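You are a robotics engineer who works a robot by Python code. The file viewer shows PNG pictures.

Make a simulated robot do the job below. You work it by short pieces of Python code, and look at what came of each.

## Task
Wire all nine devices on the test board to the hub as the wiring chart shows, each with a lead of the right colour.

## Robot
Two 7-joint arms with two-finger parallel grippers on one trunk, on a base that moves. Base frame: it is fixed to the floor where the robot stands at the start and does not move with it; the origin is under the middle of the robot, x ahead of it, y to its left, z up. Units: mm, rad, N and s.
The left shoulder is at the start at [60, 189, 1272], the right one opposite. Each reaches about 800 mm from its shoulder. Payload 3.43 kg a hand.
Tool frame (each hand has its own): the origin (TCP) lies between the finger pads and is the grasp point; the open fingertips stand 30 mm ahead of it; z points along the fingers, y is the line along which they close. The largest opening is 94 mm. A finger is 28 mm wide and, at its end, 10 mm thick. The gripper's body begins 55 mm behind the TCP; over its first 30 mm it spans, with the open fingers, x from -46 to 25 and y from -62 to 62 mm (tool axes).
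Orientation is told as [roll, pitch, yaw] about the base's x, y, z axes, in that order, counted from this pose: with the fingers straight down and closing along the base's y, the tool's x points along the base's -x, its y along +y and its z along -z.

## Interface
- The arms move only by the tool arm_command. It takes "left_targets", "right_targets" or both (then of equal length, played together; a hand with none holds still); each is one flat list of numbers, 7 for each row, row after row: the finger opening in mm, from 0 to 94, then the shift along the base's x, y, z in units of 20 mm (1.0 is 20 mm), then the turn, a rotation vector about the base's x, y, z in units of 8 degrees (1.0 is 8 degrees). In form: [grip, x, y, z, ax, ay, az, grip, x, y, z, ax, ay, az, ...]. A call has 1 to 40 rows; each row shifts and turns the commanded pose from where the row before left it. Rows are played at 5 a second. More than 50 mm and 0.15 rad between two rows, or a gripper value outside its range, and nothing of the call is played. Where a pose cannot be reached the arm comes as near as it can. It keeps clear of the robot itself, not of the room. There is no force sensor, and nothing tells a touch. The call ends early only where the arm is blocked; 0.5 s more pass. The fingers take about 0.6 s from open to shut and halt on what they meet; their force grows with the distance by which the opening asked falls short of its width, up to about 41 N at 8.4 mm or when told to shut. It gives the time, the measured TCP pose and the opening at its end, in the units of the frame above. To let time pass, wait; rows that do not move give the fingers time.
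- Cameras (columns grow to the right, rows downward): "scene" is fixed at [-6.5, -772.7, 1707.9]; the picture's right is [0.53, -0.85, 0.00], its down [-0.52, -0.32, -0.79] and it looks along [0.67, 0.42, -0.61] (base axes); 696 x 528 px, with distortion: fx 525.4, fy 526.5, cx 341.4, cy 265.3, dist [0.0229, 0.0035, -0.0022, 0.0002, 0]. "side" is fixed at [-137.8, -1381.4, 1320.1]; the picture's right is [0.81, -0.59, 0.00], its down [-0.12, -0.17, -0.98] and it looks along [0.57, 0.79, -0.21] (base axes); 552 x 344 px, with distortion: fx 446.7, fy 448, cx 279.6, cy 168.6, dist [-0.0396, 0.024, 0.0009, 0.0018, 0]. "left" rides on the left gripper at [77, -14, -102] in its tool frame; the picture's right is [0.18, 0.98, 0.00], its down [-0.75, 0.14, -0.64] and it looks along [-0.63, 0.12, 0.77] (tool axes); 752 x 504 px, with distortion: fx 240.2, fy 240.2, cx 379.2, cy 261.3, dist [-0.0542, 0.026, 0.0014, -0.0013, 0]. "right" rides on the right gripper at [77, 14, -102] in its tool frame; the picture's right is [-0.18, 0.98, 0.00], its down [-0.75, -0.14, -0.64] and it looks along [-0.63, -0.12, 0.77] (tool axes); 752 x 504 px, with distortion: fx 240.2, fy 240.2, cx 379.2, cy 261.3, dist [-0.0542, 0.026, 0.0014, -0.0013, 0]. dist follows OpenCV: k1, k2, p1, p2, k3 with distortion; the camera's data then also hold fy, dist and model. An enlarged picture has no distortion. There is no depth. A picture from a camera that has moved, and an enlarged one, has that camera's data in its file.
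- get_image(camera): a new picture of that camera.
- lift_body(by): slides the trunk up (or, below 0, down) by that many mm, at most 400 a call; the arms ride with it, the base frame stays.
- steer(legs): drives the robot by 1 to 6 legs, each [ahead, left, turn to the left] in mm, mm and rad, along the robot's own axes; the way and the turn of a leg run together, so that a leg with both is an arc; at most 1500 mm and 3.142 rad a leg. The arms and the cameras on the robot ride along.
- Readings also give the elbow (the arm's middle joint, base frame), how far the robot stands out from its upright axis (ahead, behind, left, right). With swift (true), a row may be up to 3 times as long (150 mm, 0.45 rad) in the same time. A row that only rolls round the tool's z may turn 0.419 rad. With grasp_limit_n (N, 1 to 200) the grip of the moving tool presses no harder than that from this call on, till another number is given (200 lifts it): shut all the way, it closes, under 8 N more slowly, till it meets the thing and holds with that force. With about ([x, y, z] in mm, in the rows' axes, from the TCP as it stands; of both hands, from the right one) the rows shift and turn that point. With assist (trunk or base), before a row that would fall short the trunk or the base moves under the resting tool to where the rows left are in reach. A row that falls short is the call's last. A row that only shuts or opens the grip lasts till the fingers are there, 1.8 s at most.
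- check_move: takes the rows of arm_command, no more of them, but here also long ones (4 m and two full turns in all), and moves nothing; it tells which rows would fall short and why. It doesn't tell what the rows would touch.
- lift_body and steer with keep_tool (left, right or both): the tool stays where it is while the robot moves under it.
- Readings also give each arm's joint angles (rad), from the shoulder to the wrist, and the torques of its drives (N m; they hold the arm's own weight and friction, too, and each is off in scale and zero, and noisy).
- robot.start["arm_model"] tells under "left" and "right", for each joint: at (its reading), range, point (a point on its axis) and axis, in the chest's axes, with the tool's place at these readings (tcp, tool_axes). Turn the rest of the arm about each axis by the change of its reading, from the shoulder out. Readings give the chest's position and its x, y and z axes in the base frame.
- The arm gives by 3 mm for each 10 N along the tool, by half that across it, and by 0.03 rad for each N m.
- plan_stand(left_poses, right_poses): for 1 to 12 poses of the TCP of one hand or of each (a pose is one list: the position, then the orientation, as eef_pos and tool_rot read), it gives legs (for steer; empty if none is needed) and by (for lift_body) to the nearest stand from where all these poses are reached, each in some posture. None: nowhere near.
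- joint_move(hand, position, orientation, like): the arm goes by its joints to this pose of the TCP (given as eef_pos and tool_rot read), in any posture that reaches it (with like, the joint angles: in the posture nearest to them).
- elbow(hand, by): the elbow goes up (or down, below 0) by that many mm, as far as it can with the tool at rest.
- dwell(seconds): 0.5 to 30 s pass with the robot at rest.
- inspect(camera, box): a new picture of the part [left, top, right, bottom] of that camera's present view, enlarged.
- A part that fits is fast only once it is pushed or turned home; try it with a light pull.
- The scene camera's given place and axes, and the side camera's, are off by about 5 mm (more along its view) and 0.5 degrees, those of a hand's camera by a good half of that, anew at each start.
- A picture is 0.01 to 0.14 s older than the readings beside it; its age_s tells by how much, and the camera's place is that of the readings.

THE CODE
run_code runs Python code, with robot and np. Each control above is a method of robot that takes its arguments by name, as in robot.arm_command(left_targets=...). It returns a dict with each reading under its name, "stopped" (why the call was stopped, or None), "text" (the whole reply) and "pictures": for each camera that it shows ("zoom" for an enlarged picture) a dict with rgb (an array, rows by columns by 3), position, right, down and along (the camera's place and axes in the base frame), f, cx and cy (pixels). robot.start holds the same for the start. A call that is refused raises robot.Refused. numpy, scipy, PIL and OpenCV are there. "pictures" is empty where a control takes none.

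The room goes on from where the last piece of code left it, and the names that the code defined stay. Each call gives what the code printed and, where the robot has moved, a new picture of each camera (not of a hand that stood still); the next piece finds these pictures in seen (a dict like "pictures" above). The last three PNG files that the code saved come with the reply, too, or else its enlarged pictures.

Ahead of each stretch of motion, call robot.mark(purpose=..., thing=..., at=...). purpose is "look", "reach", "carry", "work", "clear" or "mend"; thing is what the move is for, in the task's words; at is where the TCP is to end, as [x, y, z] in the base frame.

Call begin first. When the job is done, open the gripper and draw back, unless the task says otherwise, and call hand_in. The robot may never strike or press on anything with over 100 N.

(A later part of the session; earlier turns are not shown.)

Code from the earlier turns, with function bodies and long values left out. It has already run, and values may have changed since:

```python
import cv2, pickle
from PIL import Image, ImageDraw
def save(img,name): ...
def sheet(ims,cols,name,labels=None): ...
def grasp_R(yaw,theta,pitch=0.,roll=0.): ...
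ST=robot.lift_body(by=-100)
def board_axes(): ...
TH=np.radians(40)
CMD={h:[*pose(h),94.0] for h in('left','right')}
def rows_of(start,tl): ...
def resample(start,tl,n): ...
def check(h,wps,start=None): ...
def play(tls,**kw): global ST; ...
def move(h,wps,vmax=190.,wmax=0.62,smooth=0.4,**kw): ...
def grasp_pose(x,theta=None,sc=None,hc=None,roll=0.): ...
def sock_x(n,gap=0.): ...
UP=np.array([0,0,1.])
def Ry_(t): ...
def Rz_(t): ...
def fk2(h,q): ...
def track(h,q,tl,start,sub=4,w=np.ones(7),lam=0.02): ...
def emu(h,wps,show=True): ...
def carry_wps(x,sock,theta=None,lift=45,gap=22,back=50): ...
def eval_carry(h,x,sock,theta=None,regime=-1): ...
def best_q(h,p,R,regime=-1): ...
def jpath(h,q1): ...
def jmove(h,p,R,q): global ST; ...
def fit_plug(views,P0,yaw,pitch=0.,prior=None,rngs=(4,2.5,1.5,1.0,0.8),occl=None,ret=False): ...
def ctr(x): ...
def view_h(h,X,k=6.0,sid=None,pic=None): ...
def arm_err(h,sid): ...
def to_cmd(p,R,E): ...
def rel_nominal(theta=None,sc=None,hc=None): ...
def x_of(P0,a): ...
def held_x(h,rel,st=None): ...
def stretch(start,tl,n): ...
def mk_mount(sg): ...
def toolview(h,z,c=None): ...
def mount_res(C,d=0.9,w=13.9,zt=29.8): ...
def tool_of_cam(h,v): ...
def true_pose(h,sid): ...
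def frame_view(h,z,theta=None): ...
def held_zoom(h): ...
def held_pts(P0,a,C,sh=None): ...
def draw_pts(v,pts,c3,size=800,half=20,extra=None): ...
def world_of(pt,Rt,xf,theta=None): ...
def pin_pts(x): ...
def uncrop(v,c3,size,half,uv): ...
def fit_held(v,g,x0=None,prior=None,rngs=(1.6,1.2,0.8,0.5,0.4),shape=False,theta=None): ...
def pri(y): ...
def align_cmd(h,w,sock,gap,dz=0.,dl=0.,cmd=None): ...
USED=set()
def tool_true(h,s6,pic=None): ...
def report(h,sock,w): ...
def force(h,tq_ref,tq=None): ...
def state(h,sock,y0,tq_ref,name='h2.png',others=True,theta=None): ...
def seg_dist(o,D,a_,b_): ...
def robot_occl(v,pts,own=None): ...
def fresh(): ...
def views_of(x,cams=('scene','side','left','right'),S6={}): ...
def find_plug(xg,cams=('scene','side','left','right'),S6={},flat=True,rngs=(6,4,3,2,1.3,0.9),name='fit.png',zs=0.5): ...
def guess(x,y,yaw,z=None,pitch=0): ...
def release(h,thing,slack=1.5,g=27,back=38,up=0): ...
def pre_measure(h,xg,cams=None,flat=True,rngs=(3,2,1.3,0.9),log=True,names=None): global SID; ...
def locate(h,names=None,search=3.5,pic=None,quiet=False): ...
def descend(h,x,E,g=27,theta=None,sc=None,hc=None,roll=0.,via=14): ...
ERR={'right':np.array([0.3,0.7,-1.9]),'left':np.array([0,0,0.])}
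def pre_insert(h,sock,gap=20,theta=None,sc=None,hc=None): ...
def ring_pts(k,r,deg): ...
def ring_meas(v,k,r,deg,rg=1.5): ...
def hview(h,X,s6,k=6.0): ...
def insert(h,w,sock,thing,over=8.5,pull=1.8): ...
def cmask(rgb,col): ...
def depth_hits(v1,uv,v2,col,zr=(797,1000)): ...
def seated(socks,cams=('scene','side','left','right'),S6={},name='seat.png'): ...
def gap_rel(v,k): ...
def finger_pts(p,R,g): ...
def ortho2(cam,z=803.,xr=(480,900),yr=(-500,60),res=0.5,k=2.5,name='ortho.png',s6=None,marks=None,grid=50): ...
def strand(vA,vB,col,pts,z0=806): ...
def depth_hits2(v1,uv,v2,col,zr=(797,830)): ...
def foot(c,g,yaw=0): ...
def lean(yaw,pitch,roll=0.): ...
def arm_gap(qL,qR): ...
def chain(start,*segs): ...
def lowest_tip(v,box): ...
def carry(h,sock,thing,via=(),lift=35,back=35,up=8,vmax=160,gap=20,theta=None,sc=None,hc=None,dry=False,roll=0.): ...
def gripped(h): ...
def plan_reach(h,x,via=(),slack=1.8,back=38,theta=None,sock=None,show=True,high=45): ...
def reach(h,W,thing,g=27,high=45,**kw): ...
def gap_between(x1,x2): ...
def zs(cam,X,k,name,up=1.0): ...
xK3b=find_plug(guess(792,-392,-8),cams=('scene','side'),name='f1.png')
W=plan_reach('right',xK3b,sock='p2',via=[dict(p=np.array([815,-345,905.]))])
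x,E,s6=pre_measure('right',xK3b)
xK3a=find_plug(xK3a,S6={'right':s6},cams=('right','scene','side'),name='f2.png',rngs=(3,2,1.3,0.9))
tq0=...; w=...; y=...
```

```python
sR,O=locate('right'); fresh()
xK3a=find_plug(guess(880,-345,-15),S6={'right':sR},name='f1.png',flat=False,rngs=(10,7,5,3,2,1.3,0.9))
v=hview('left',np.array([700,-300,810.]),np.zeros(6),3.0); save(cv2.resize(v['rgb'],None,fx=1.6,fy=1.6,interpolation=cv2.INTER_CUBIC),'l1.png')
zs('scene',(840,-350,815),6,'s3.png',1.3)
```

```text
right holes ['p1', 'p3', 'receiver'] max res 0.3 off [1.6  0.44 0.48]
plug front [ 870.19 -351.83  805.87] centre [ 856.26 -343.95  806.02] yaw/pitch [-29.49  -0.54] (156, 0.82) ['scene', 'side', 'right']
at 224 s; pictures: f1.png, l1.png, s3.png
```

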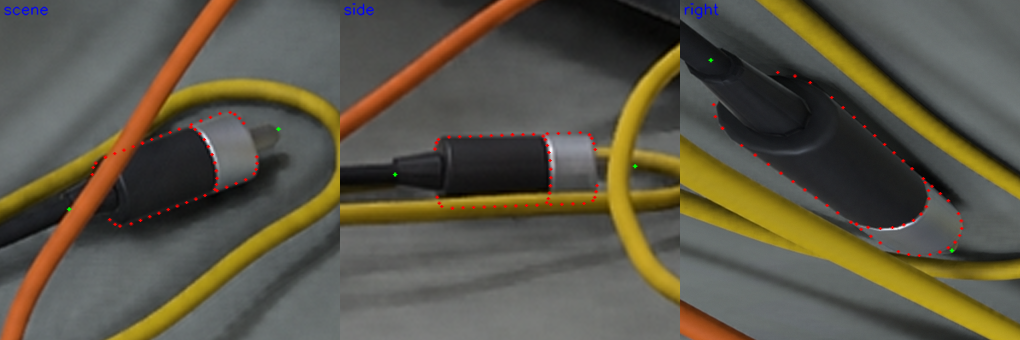

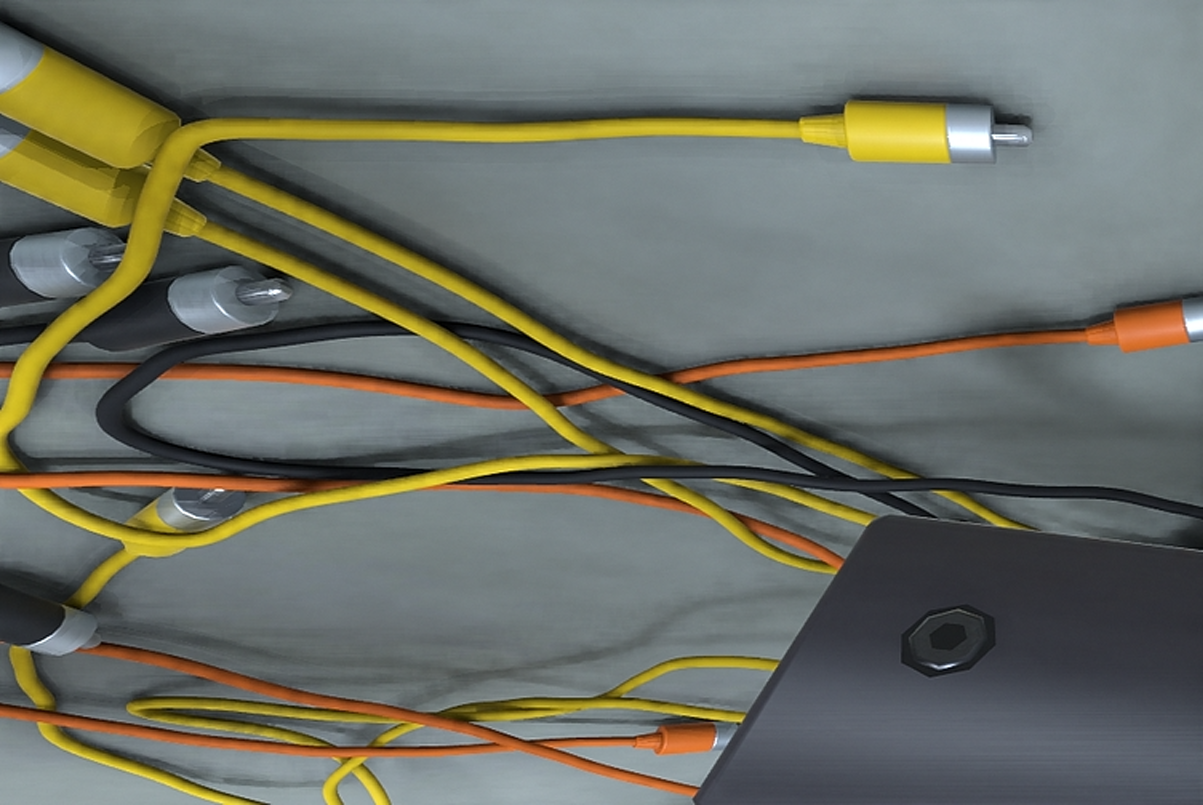

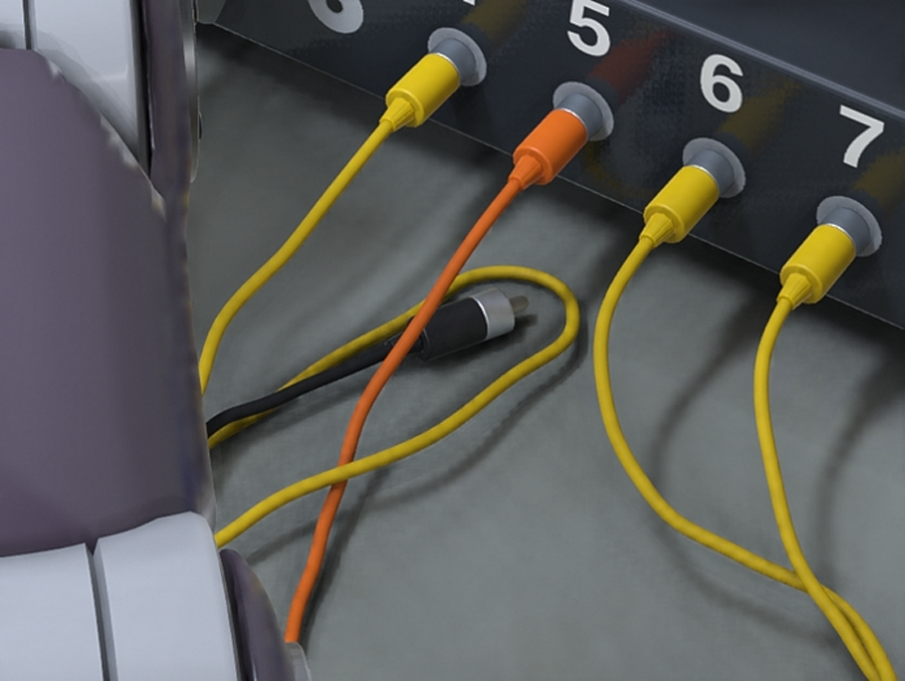

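```python
xY4a=find_plug(guess(720,-130,45),name='f1.png',rngs=(10,7,5,3,2,1.3,0.9))
W=plan_reach('right',xY4a,sock='receiver',via=[dict(p=np.array([780,-175,905.]),R=grasp_R(np.radians(22),TH))])
```

```text
plug front [ 717.01 -133.38  805.19] centre [ 704.78 -143.7   805.32] yaw/pitch [40.17 -0.45] (49, 0.92) ['left']
every row is in reach
    [-0.69  1.14  0.1   1.26  1.74 -0.47 -1.14  0.13  0.  ] phi 143
    [-0.75  0.76  0.57  1.36  0.84 -0.32 -0.52  0.    0.  ] phi 154
    [-0.85  0.58  0.91  1.35  0.25 -0.39 -0.12  0.    0.  ] phi 163
    [-0.85  0.73  0.92  1.24  0.22 -0.44 -0.09  0.13  0.  ] phi 166
    [-0.85  0.59  0.91  1.34  0.25 -0.39 -0.11  0.12  0.  ] phi 163
    [-0.23  0.23  0.68  1.77  0.71 -0.29 -0.47  0.    0.  ] phi 154
    [-0.19  0.43  0.57  1.62  0.77 -0.23 -0.57  0.11  0.  ] phi 150
    [-0.18  0.55  0.44  1.59  0.88 -0.2  -0.69  0.01  0.  ] phi 148
at 224 s; pictures: scene, side, f1.png
```

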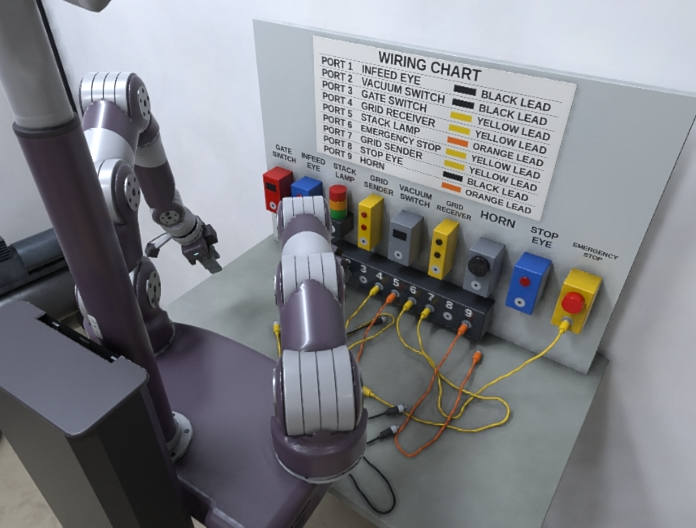

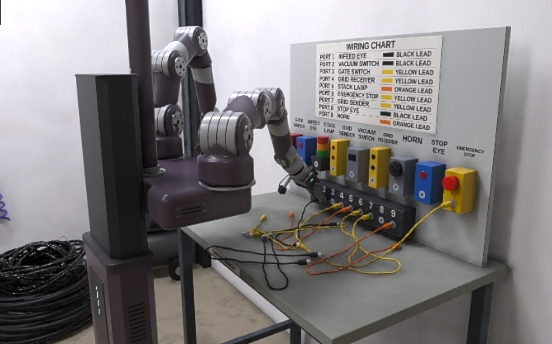

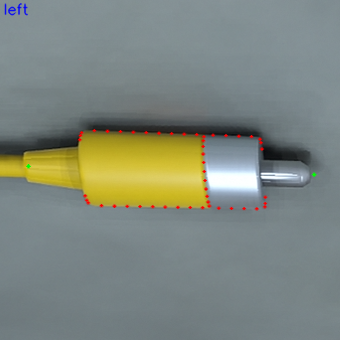

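```python
print('arm gap',arm_gap(np.array(ST['left_joint angles']),np.array([-0.85,0.58,0.91,1.35,0.25,-0.39,-0.12])))
release('right','black lead in port 2',slack=2.8)
reach('right',W,'yellow lead')
x,E,s6=pre_measure('right',xY4a,cams=('right','left','side'))
```

```text
arm gap 130.4001317671088
r t=225.4 rows=5 at [ 869.3 -203.7  908.9] err [1.8 0.1 0.7] rot [-0.13  0.03  0.02] grip 27.5 q [-0.69  1.13  0.1   1.26  1.74 -0.47 -1.14]
r t=227.6 rows=9 at [ 690.5 -155.8  879.4] err [ 0.2 -0.5  1.8] rot [-0.25 -0.04 -0.07] grip 27.5 q [-0.86  0.55  0.93  1.35  0.27 -0.38 -0.14]
right holes ['p1', 'p3', 'vacuum'] max res 0.4 off [ 0.63  1.04 -0.11]
true-cmd [ 0.47  0.12 -0.4 ] [-0.18 -0.23 -0.01] read-cmd [ 0.16 -0.48  1.76]
plug front [ 715.03 -131.76  806.18] centre [ 702.85 -142.14  806.21] yaw/pitch [40.42 -0.14] (103, 0.8) ['right', 'left']
at 228 s; pictures: scene, right, side, fit.png
```

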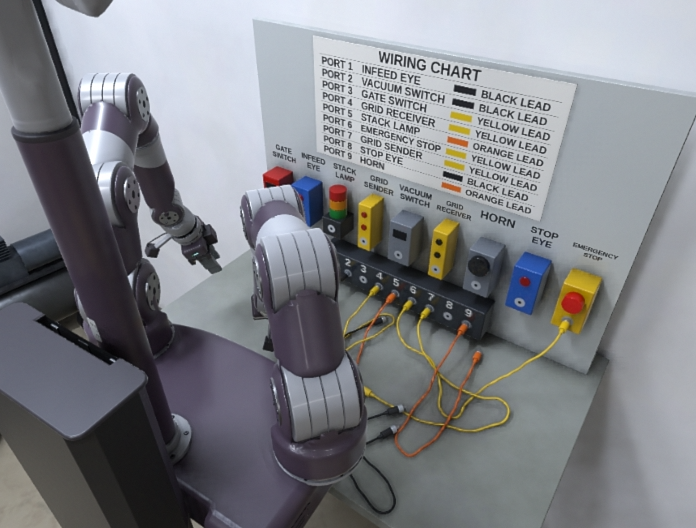

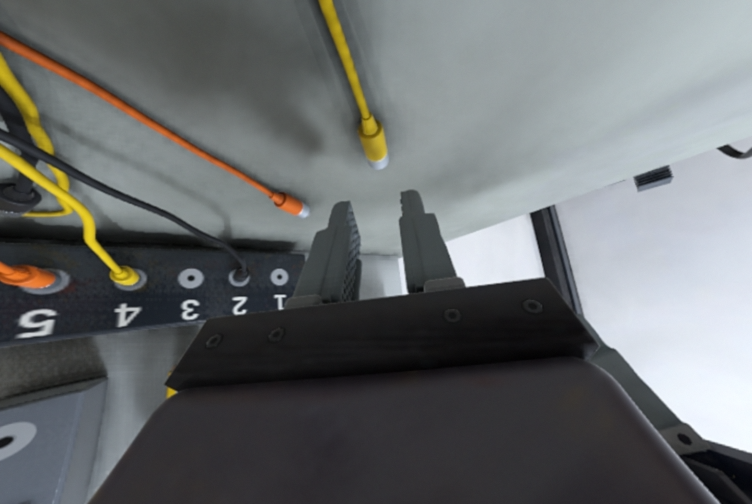

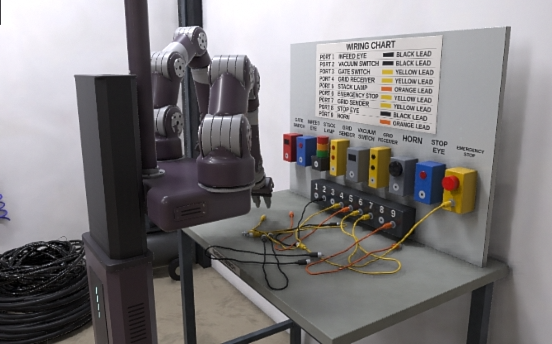

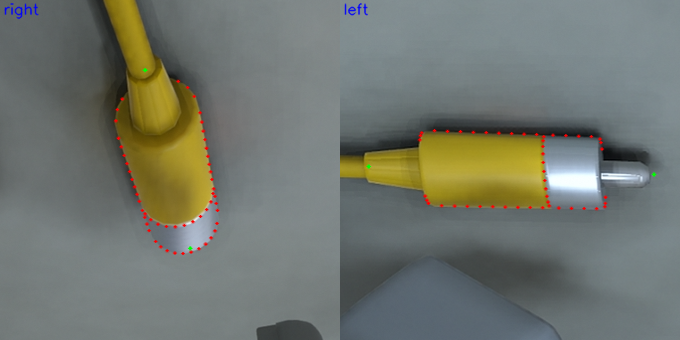

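```python
robot.mark(purpose='reach',thing='yellow lead',at=[float(v) for v in grasp_pose(x)[0]])
descend('right',x,E)
if gripped('right'):
    carry('right','receiver','yellow lead to the grid receiver',lift=50,back=30,up=10,via=[dict(p=np.array([700,-205,1000.]),R=grasp_R(np.radians(38),TH)),dict(p=np.array([785,-365,1035.]),R=grasp_R(np.radians(14),TH))])
    tq0=np.array(ST['right_joint torques'])
    w,y=state('right','receiver',np.array([0.2,0,0.3,0,0]),tq0,others=False)
    zs('side',(720,-380,850),3.2,'s2.png',1.8)
```

```text
r t=229.3 rows=6 at [ 689.6 -153.6  834.2] err [0.9 0.3 1.8] rot [-0.11 -0.19  0.09] grip 13.7 q [-0.86  0.7   0.95  1.24  0.21 -0.44 -0.08]
every row is in reach
r t=234.0 rows=19 at [ 859.7 -447.5  999.7] err [ 0.7 -0.4  0.4] rot [0.06 0.23 0.23] grip 13.7 q [-0.19  0.45  0.5   1.68  0.77 -0.23 -0.56]
right holes ['p3', 'p8', 'sender', 'vacuum', 'horn', 'stopeye'] max res 0.5 off [-0.35  0.18  0.33]
true-cmd a,l,u [ 2.06  0.14 -0.79] [0.07 0.2  0.19] F [0. 0. 0.] [0.09, -9.06, -9.94, -4.45, -0.03, -0.63, -0.08]
in hand [ 0.24  0.04 -1.44] [ 0.1  -3.51] [(12, 4), (11, 11), (16, 6), (15, 13), (11, 10)]
collar gap 18.59  pin lat 0.21 up -1.47  yaw 0.3 pitch -3.7
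at 235 s; pictures: scene, right, side, h2.png, s2.png
```

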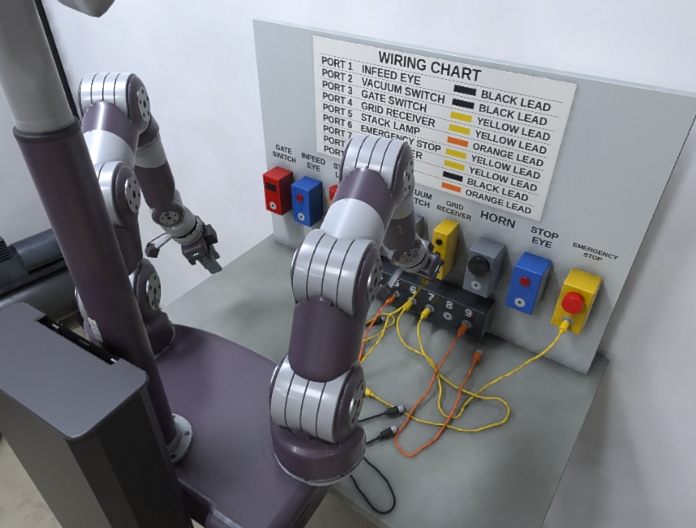

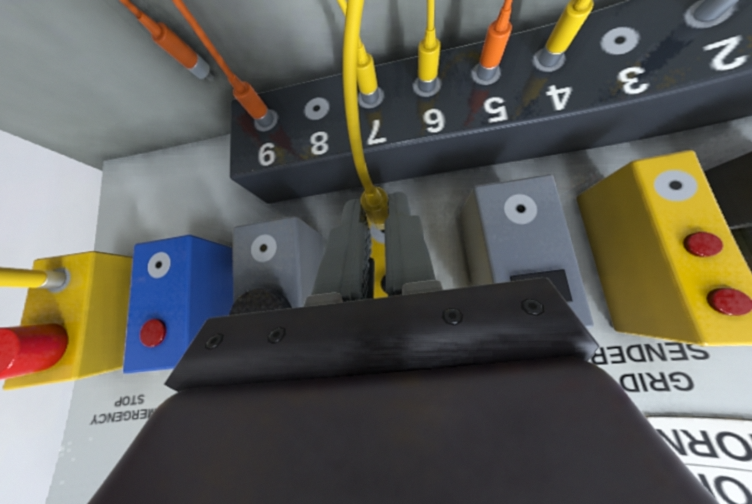

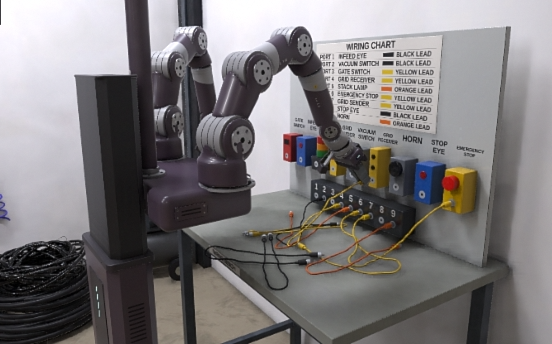

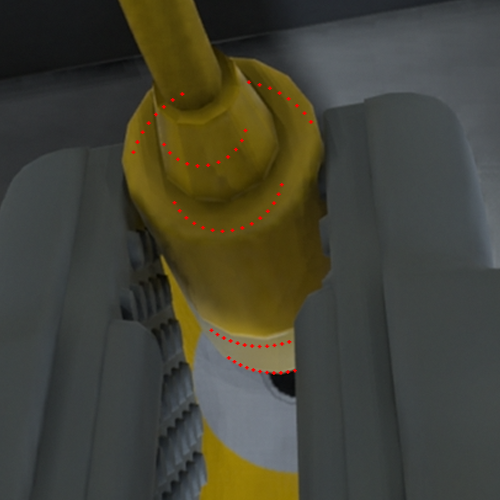

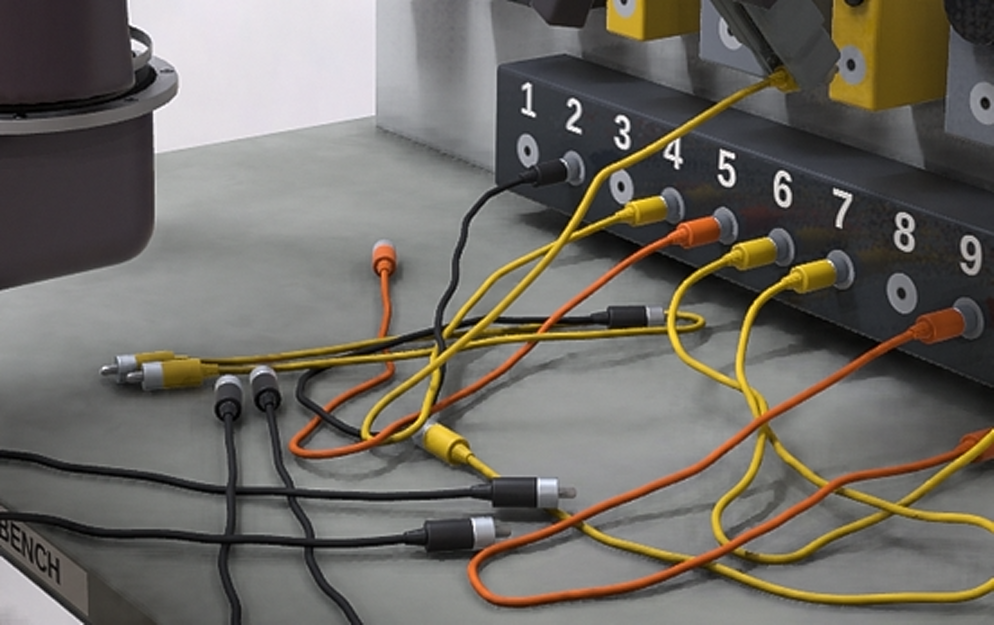

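```python
def state2(h,sock,tq_ref,s0=0.2,**kw):
    vf=frame_view(h,held_zoom(h),kw.get('theta')); best=None
    for up_ in(-3,-2,-1,0,1,2):
        for pt_ in(0,0.04):
            y0=np.array([s0,0,up_,0,pt_])
            y3,q,pts=fit_held(vf,ST[h+'_grip_width']/2,y0,prior=lambda v:[(v[0]-s0)/0.5,v[4]/0.06],theta=kw.get('theta'))
            sc_=sum(b for a_,b in q)
            if best is None or sc_>best[0]: best=(sc_,y3)
    print('inliers',best[0])
    y0=best[1].copy(); y0[0]=s0
    return state(h,sock,y0,tq_ref,**kw)
w,y=state2('right','receiver',tq0,others=True)
```

```text
inliers 59
right holes ['p3', 'p8', 'sender', 'vacuum', 'horn', 'stopeye'] max res 0.5 off [-0.35  0.18  0.33]
true-cmd a,l,u [ 2.06  0.14 -0.79] [0.06 0.2  0.19] F [0. 0. 0.] [0.09, -9.06, -9.94, -4.45, -0.03, -0.63, -0.08]
in hand [ 0.15 -0.23 -1.48] [-0.07  0.42] [(13, 13), (11, 9), (16, 16), (15, 13), (11, 10)]
collar gap 18.68  pin lat -0.08 up -0.96  yaw 0.1 pitch 0.2
at 235 s; pictures: h2.png
```

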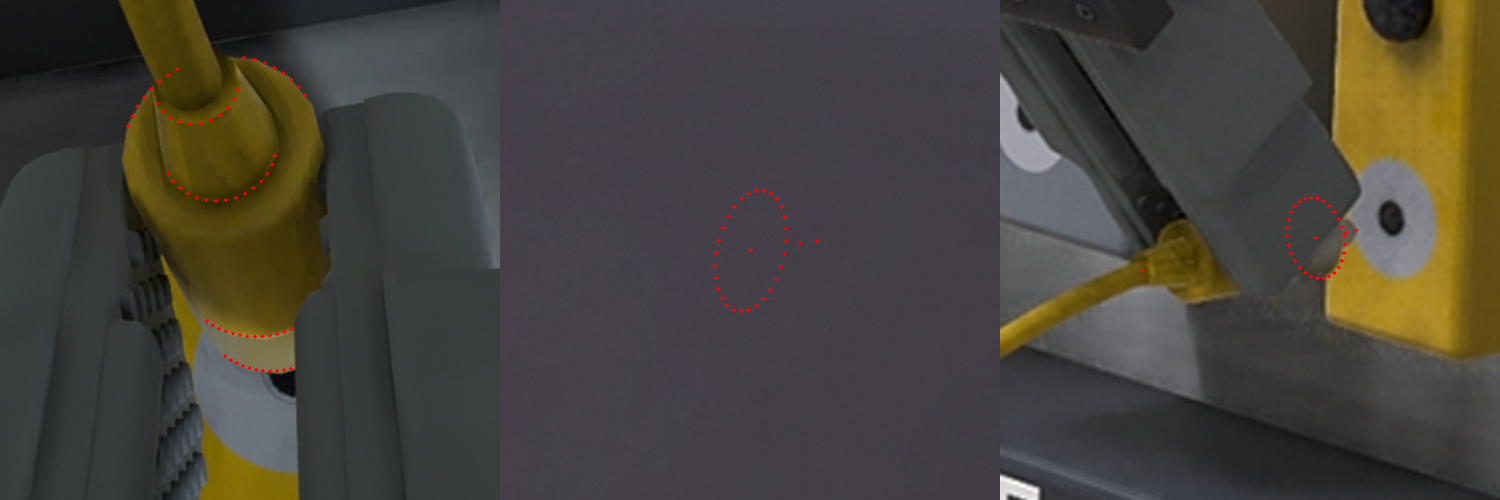

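```python
insert('right',w,'receiver','yellow lead into the grid receiver',over=9.5,pull=2.0)
w2,y3=state('right','receiver',y,tq0,others=False)
USED.add('receiver')
xY3a=find_plug(guess(560,-222,160),name='f1.png',rngs=(12,8,5,3,2,1.3,0.9))
ortho2('left',z=805,xr=(500,700),yr=(-360,-160),res=0.25,k=4,name='oL.png',grid=20)
```

```text
r t=237.1 rows=10 at [ 879.8 -447.5 1000.8] err [4.  0.4 0.4] rot [ 0.03 -0.16 -0.05] grip 13.7 q [-0.18  0.53  0.4   1.66  0.85 -0.2  -0.65]
right holes ['p8', 'sender', 'vacuum', 'horn', 'stopeye'] max res 0.4 off [ 0.12  0.13 -0.5 ]
true-cmd a,l,u [ 4.67 -0.03 -1.31] [ 0.03 -0.17  0.07] F [-5.9 -1.1  2. ] [0.32, -9.49, -8.09, -2.74, -0.02, -0.18, 0.02]
in hand [ 0.16 -0.15 -1.26] [0.03 0.96] [(13, 13), (11, 11), (16, 16), (15, 13), (11, 9)]
collar gap -0.80  pin lat -0.16 up 0.05  yaw -0.0 pitch 0.9
plug front [ 560.91 -237.61  803.08] centre [ 576.08 -234.71  807.25] yaw/pitch [190.82 -15.12] (83, 0.55) ['side', 'left']
at 239 s; pictures: scene, right, side, h2.png, f1.png, oL.png
```

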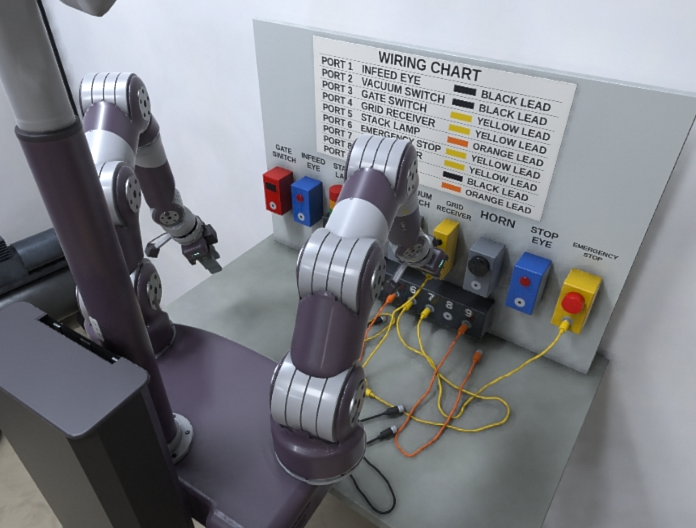

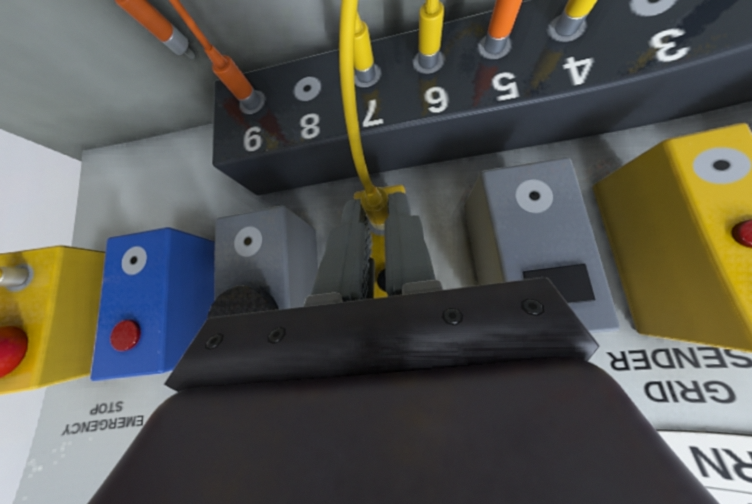

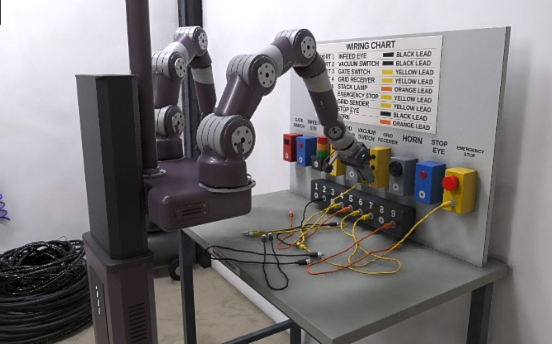

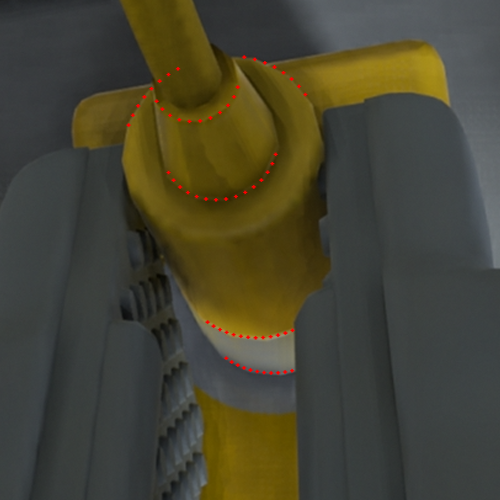

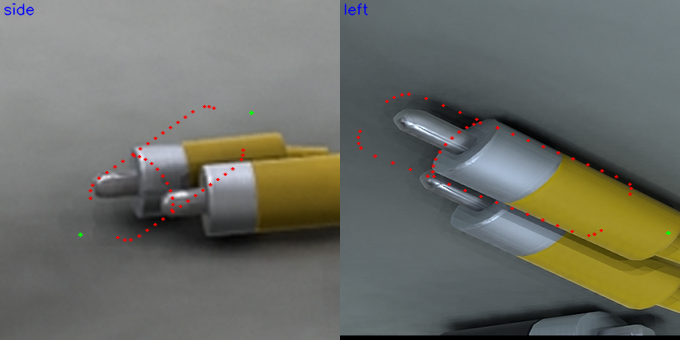

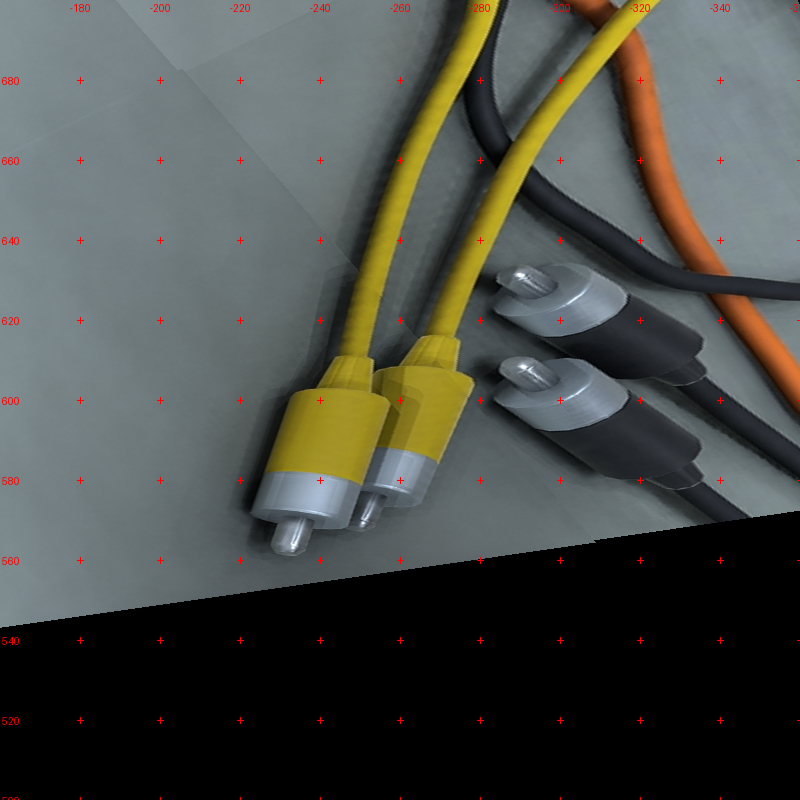

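```python
xY3a=find_plug(guess(571,-236,160),name='f1.png',rngs=(3,2,1.3,0.9))
xY3b=find_plug(guess(577,-256,158),name='f2.png',rngs=(3,2,1.3,0.9))
print(gap_between(xY3a,xY3b))
xK2a=find_plug(guess(626,-295,60),name='f3.png',rngs=(6,4,3,2,1.3,0.9))
xK2b=find_plug(guess(603,-294,60),name='f4.png',rngs=(6,4,3,2,1.3,0.9))
print(gap_between(xK2b,xK2a))
sheet([np.array(Image.open(f).convert('RGB')) for f in('f1.png','f2.png','f3.png','f4.png')],2,'all.png')
```

```text
plug front [ 570.09 -233.58  805.7 ] centre [ 585.09 -239.12  805.48] yaw/pitch [159.73   0.79] (97, 0.86) ['side', 'left']
plug front [ 576.06 -250.99  806.16] centre [ 590.63 -257.59  806.14] yaw/pitch [155.63   0.07] (85, 0.76) ['side', 'left']
[(-11.6, 14.3), (-27.6, 15.4), (-43.6, 16.6), (-53.5, 17.3)]
plug front [ 627.25 -292.33  806.61] centre [ 619.08 -306.1   806.65] yaw/pitch [59.33 -0.15] (102, 0.71) ['side', 'left']
plug front [ 604.11 -293.04  806.47] centre [ 594.95 -306.16  806.55] yaw/pitch [55.1  -0.25] (103, 0.69) ['side', 'left']
[(13.8, -18.6), (-2.1, -19.8), (-18.1, -20.9), (-28.1, -21.7)]
at 239 s; pictures: f3.png, f4.png, all.png
```

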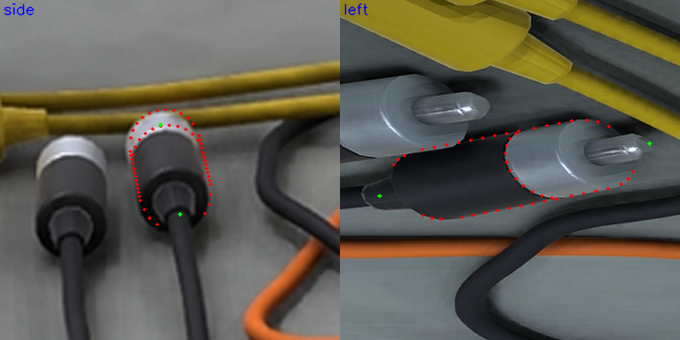

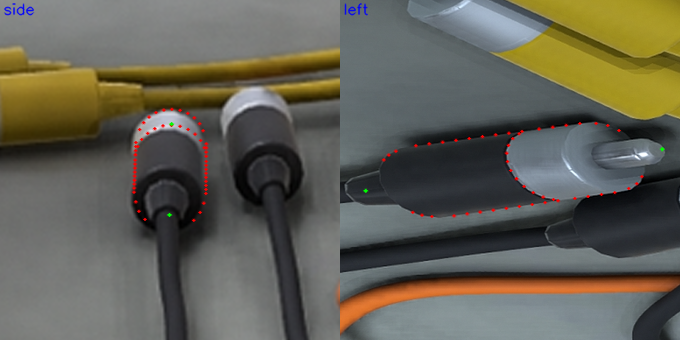

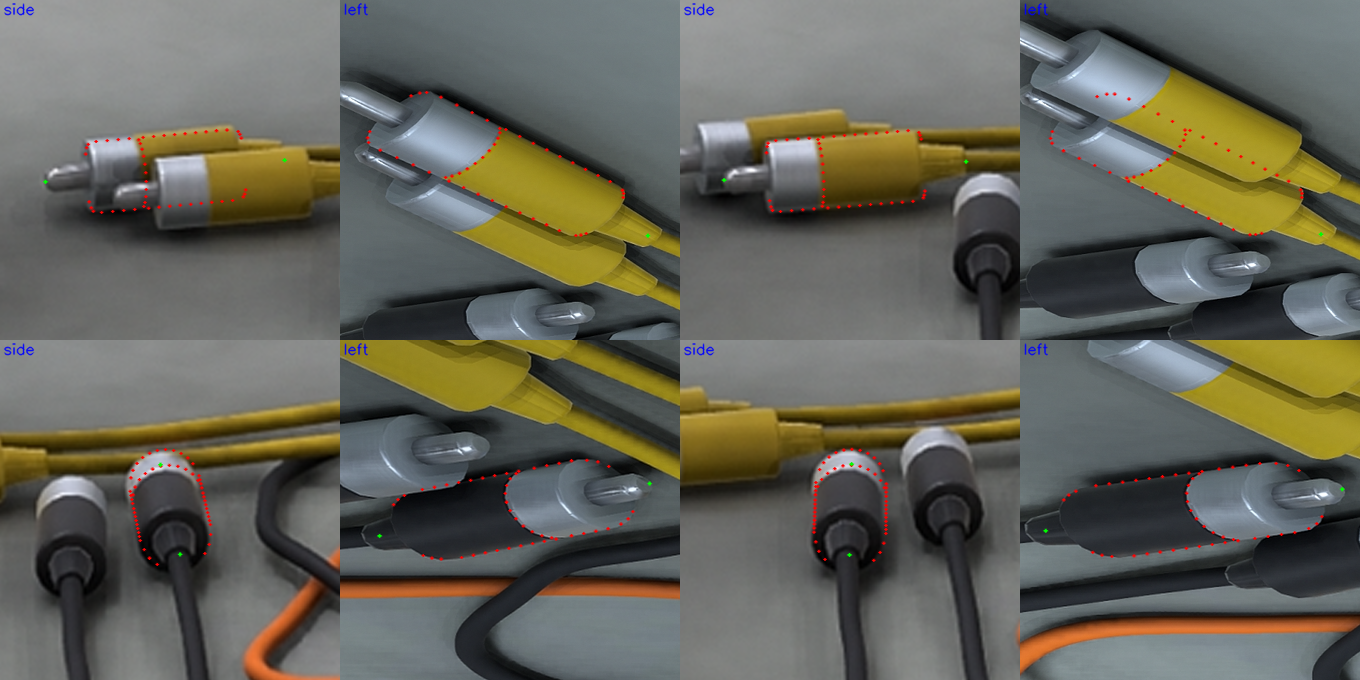

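```python
pc,Rc,_=CMD['right']; a,l,u=board_axes()
pp,Rp=grasp_pose(xY3a,theta=np.radians(32),sc=-72); pp=pp-ERR['right']
Wp=[dict(p=pc+2.8*a-38*Rc[:,2],R=Rc),
    dict(p=np.array([780,-370,1040.]),R=grasp_R(np.radians(35),np.radians(36))),
    dict(p=np.array([700,-290,1010.]),R=grasp_R(np.radians(90),np.radians(32))),
    dict(p=np.array([655,-260,945.]),R=grasp_R(np.radians(140),np.radians(32))),
    dict(p=pp+45*UP,R=Rp)]
pg,Rg=grasp_pose(xY3b)
W2=Wp+[dict(p=pp,R=Rp),dict(p=pg+30*UP,R=Rg),dict(p=pg,R=Rg)]
print(check('right',W2)); o=emu('right',W2)
print([round(arm_gap(np.array(ST['left_joint angles']),r[:7])) for r in o])
for w_ in W2: print(np.round(w_['p']),'cam',np.round(w_['p']+w_['R']@np.array([77,14,-102])),'wrist',np.round(w_['p']-200*w_['R'][:,2]))
```

```text
every row is in reach
    [-0.2   0.45  0.36  1.78  0.92 -0.21 -0.71  0.    0.  ] phi 148
    [-0.22 -0.31  1.47  1.13  0.72  0.35 -1.01  0.    0.  ] phi 131
    [-0.31 -0.16  1.52  0.91  0.74  0.84 -1.76  0.06  0.  ] phi 130
    [-0.44  0.56  0.7   1.28  0.63  0.96 -2.46  0.    0.  ] phi 146
    [-0.5   0.93  0.39  1.33  0.52  0.96 -2.7   0.01  0.  ] phi 152
    [-0.5   1.06  0.4   1.24  0.54  0.92 -2.72  0.11  0.  ] phi 155
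    [-0.47  0.98  0.39  1.41  0.66  0.96 -2.8   0.    0.  ] phi 159
    [-0.47  1.07  0.39  1.35  0.67  0.94 -2.82  0.    0.  ] phi 161
[273, 272, 234, 209, 212, 226, 228, 239]
[ 854. -447. 1030.] cam [ 731. -425. 1059.] wrist [ 727. -438. 1183.]
[ 780. -370. 1040.] cam [ 672. -429. 1077.] wrist [ 684. -437. 1202.]
[ 700. -290. 1010.] cam [ 686. -409. 1056.] wrist [ 700. -396. 1180.]
[ 655. -260.  945.] cam [ 737. -347.  991.] wrist [ 736. -328. 1115.]
[ 641. -260.  878.] cam [ 749. -315.  922.] wrist [ 743. -298. 1046.]
[ 641. -260.  833.] cam [ 749. -315.  877.] wrist [ 743. -298. 1001.]
[ 607. -265.  862.] cam [ 715. -329.  890.] wrist [ 724. -318. 1015.]
[ 607. -265.  832.] cam [ 715. -329.  860.] wrist [ 724. -318.  985.]
at 239 s; pictures: scene, side
```

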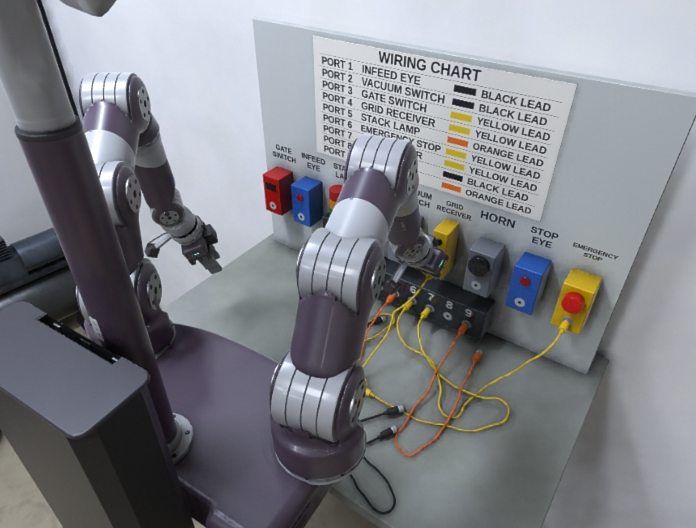

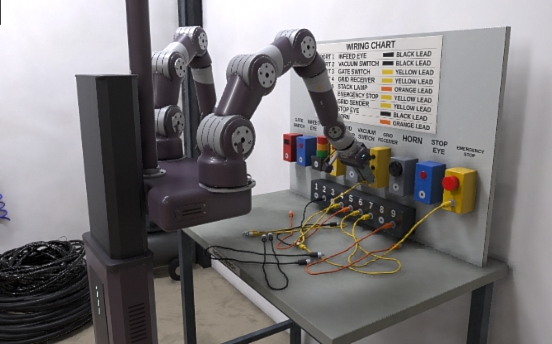

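```python
def gR(yaw,th=40,pitch=0,roll=0): return grasp_R(np.radians(yaw),np.radians(th),np.radians(pitch),np.radians(roll))
def show(h,W2):
    print(check(h,W2)); o=emu(h,W2); oh='left' if h=='right' else 'right'; qo=np.array(ST[oh+'_joint angles'])
    print('arm gap',[round(arm_gap(qo,r[:7]) if h=='right' else arm_gap(r[:7],qo)) for r in o])
    for w_ in W2: print(np.round(w_['p']),'cam',np.round(w_['p']+w_['R']@np.array([77,14 if h=='right' else -14,-102])),'wrist',np.round(w_['p']-200*w_['R'][:,2]))
pp,Rp=grasp_pose(xY3a,theta=np.radians(35),sc=-72); pp=pp-ERR['right']
Wp=[dict(p=pc+2.8*a-38*Rc[:,2],R=Rc),
    dict(p=np.array([805,-400,1020.]),R=gR(10,52)),
    dict(p=np.array([750,-340,995.]),R=gR(45,54)),
    dict(p=np.array([700,-290,970.]),R=gR(90,46)),
    dict(p=np.array([660,-262,935.]),R=gR(135,38)),
    dict(p=pp+45*UP,R=Rp)]
W2=Wp+[dict(p=pp,R=Rp),dict(p=pg+30*UP,R=Rg),dict(p=pg,R=Rg)]
show('right',W2)
q1=best_q('right',pp+45*UP,Rp); print(np.round(q1,2))
q0=emu('right',Wp[:1],False)[-1][:7]
for t in np.linspace(0,1,7):
    p_,R_,pts,_=fk2('right',q0+t*(q1-q0)); print('  tcp',np.round(p_),'cam',np.round(p_+R_@np.array([77,14,-102])),'wrist',np.round(pts[4]),'elbow',np.round(pts[3]))
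```

```text
every row is in reach
    [-0.2   0.45  0.36  1.78  0.92 -0.21 -0.71  0.    0.  ] phi 148
    [-0.28  0.12  0.9   1.73  0.16 -0.52 -0.08  0.    0.  ] phi 158
    [-0.19  0.18  0.93  1.78 -0.73 -0.74  0.21  0.    0.  ] phi 166
    [-0.21  0.47  0.64  1.68 -1.71 -0.79  0.5   0.    0.  ] phi 160
    [-0.38  0.74  0.45  1.44 -2.38 -0.96  0.58  0.08  0.  ] phi 151
    [-0.48  0.95  0.41  1.26 -2.61 -1.03  0.44  0.04  0.  ] phi 151
    [-0.48  1.08  0.41  1.17 -2.6  -1.    0.41  0.    0.  ] phi 153
    [-0.47  0.93  0.49  1.34 -2.49 -0.98  0.36  0.04  0.  ] phi 158
    [-0.47  1.02  0.49  1.27 -2.48 -0.95  0.34  0.    0.  ] phi 160
arm gap [273, 265, 274, 238, 220, 215, 230, 228, 239]
[ 854. -447. 1030.] cam [ 731. -425. 1059.] wrist [ 727. -438. 1183.]
[ 805. -400. 1020.] cam [ 677. -408. 1022.] wrist [ 650. -427. 1143.]
[ 750. -340.  995.] cam [ 650. -420.  993.] wrist [ 636. -454. 1113.]
[ 700. -290.  970.] cam [ 686. -417.  985.] wrist [ 700. -434. 1109.]
[ 660. -262.  935.] cam [ 737. -359.  968.] wrist [ 747. -349. 1093.]
[ 643. -261.  877.] cam [ 752. -316.  915.] wrist [ 752. -301. 1040.]
[ 643. -261.  832.] cam [ 752. -316.  870.] wrist [ 752. -301.  995.]
[ 607. -265.  862.] cam [ 715. -329.  890.] wrist [ 724. -318. 1015.]
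[ 607. -265.  832.] cam [ 715. -329.  860.] wrist [ 724. -318.  985.]
[-0.48  1.02  0.28  1.36 -2.61 -1.01  0.42]
  tcp [ 854. -447. 1030.] cam [ 731. -425. 1059.] wrist [ 723. -438. 1187.] elbow [ 555. -471. 1399.]
  tcp [ 892. -401. 1035.] cam [ 766. -423. 1041.] wrist [ 736. -417. 1167.] elbow [ 572. -457. 1381.]
  tcp [ 903. -323. 1033.] cam [ 798. -396. 1026.] wrist [ 746. -394. 1145.] elbow [ 586. -442. 1361.]
  tcp [ 867. -238. 1014.] cam [ 810. -353. 1006.] wrist [ 753. -371. 1121.] elbow [ 598. -425. 1339.]
  tcp [ 789. -187.  974.] cam [ 796. -315.  978.] wrist [ 757. -348. 1097.] elbow [ 606. -409. 1316.]
  tcp [ 701. -195.  923.] cam [ 769. -301.  944.] wrist [ 758. -325. 1071.] elbow [ 612. -392. 1291.]
  tcp [ 643. -261.  877.] cam [ 752. -316.  915.] wrist [ 755. -302. 1044.] elbow [ 615. -375. 1266.]
at 239 s; pictures: scene, side
```

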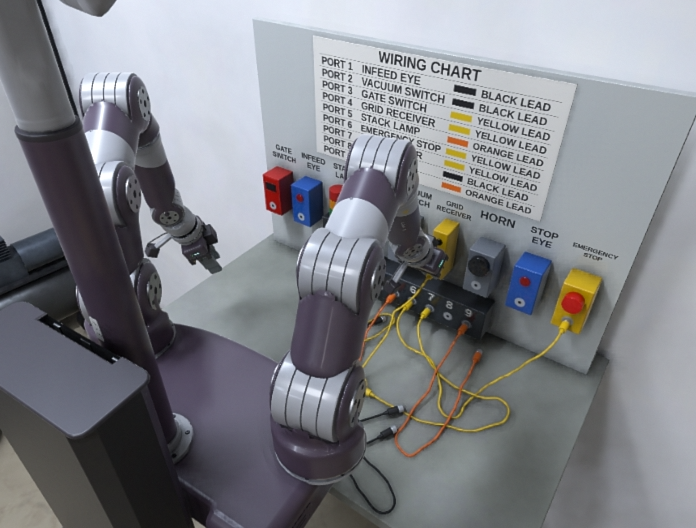

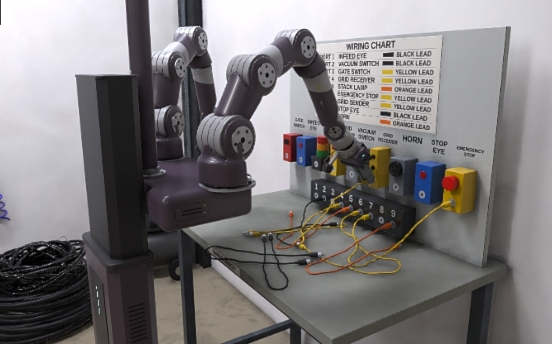

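```python
release('right','yellow lead in the grid receiver',slack=2.8)
reach('right',Wp[1:],'yellow lead (to part it from its other plug)',g=22,wmax=0.7)
xY3a,E,s6=pre_measure('right',xY3a,cams=('right','side'))
xY3b=find_plug(xY3b,S6={'right':s6},cams=('right','side'),name='f2.png',rngs=(3,2,1.3,0.9))
print(gap_between(xY3a,xY3b))
ortho2('right',z=802,xr=(550,720),yr=(-350,-190),res=0.2,k=3,s6=s6,grid=20)
```

```text
r t=240.3 rows=5 at [ 855.6 -445.8 1031.4] err [1.3 0.8 1.8] rot [-0.09 -0.09  0.13] grip 27.4 q [-0.2   0.44  0.35  1.79  0.93 -0.2  -0.72]
r t=245.4 rows=24 at [ 644.3 -260.8  879. ] err [ 1.8 -0.1  1.6] rot [0.02 0.32 0.19] grip 22.5 q [-0.48  0.93  0.43  1.26 -2.62 -1.04  0.44]
right holes [] max res None off [0. 0. 0.]
true-cmd [ 3.35 -1.2  -1.05] [-0.05  0.22  0.31] read-cmd [ 1.75 -0.07  1.57]
plug front [ 571.61 -233.38  805.07] centre [ 586.7  -238.69  804.78] yaw/pitch [160.61   1.02] (103, 0.71) ['right', 'side']
plug front [ 575.63 -250.22  805.76] centre [ 590.28 -256.66  805.81] yaw/pitch [156.28  -0.16] (93, 0.86) ['right', 'side']
[(-9.4, 14.6), (-25.3, 15.8), (-41.3, 17.0), (-51.3, 17.7)]
at 245 s; pictures: scene, right, side, fit.png, f2.png, ortho.png
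```

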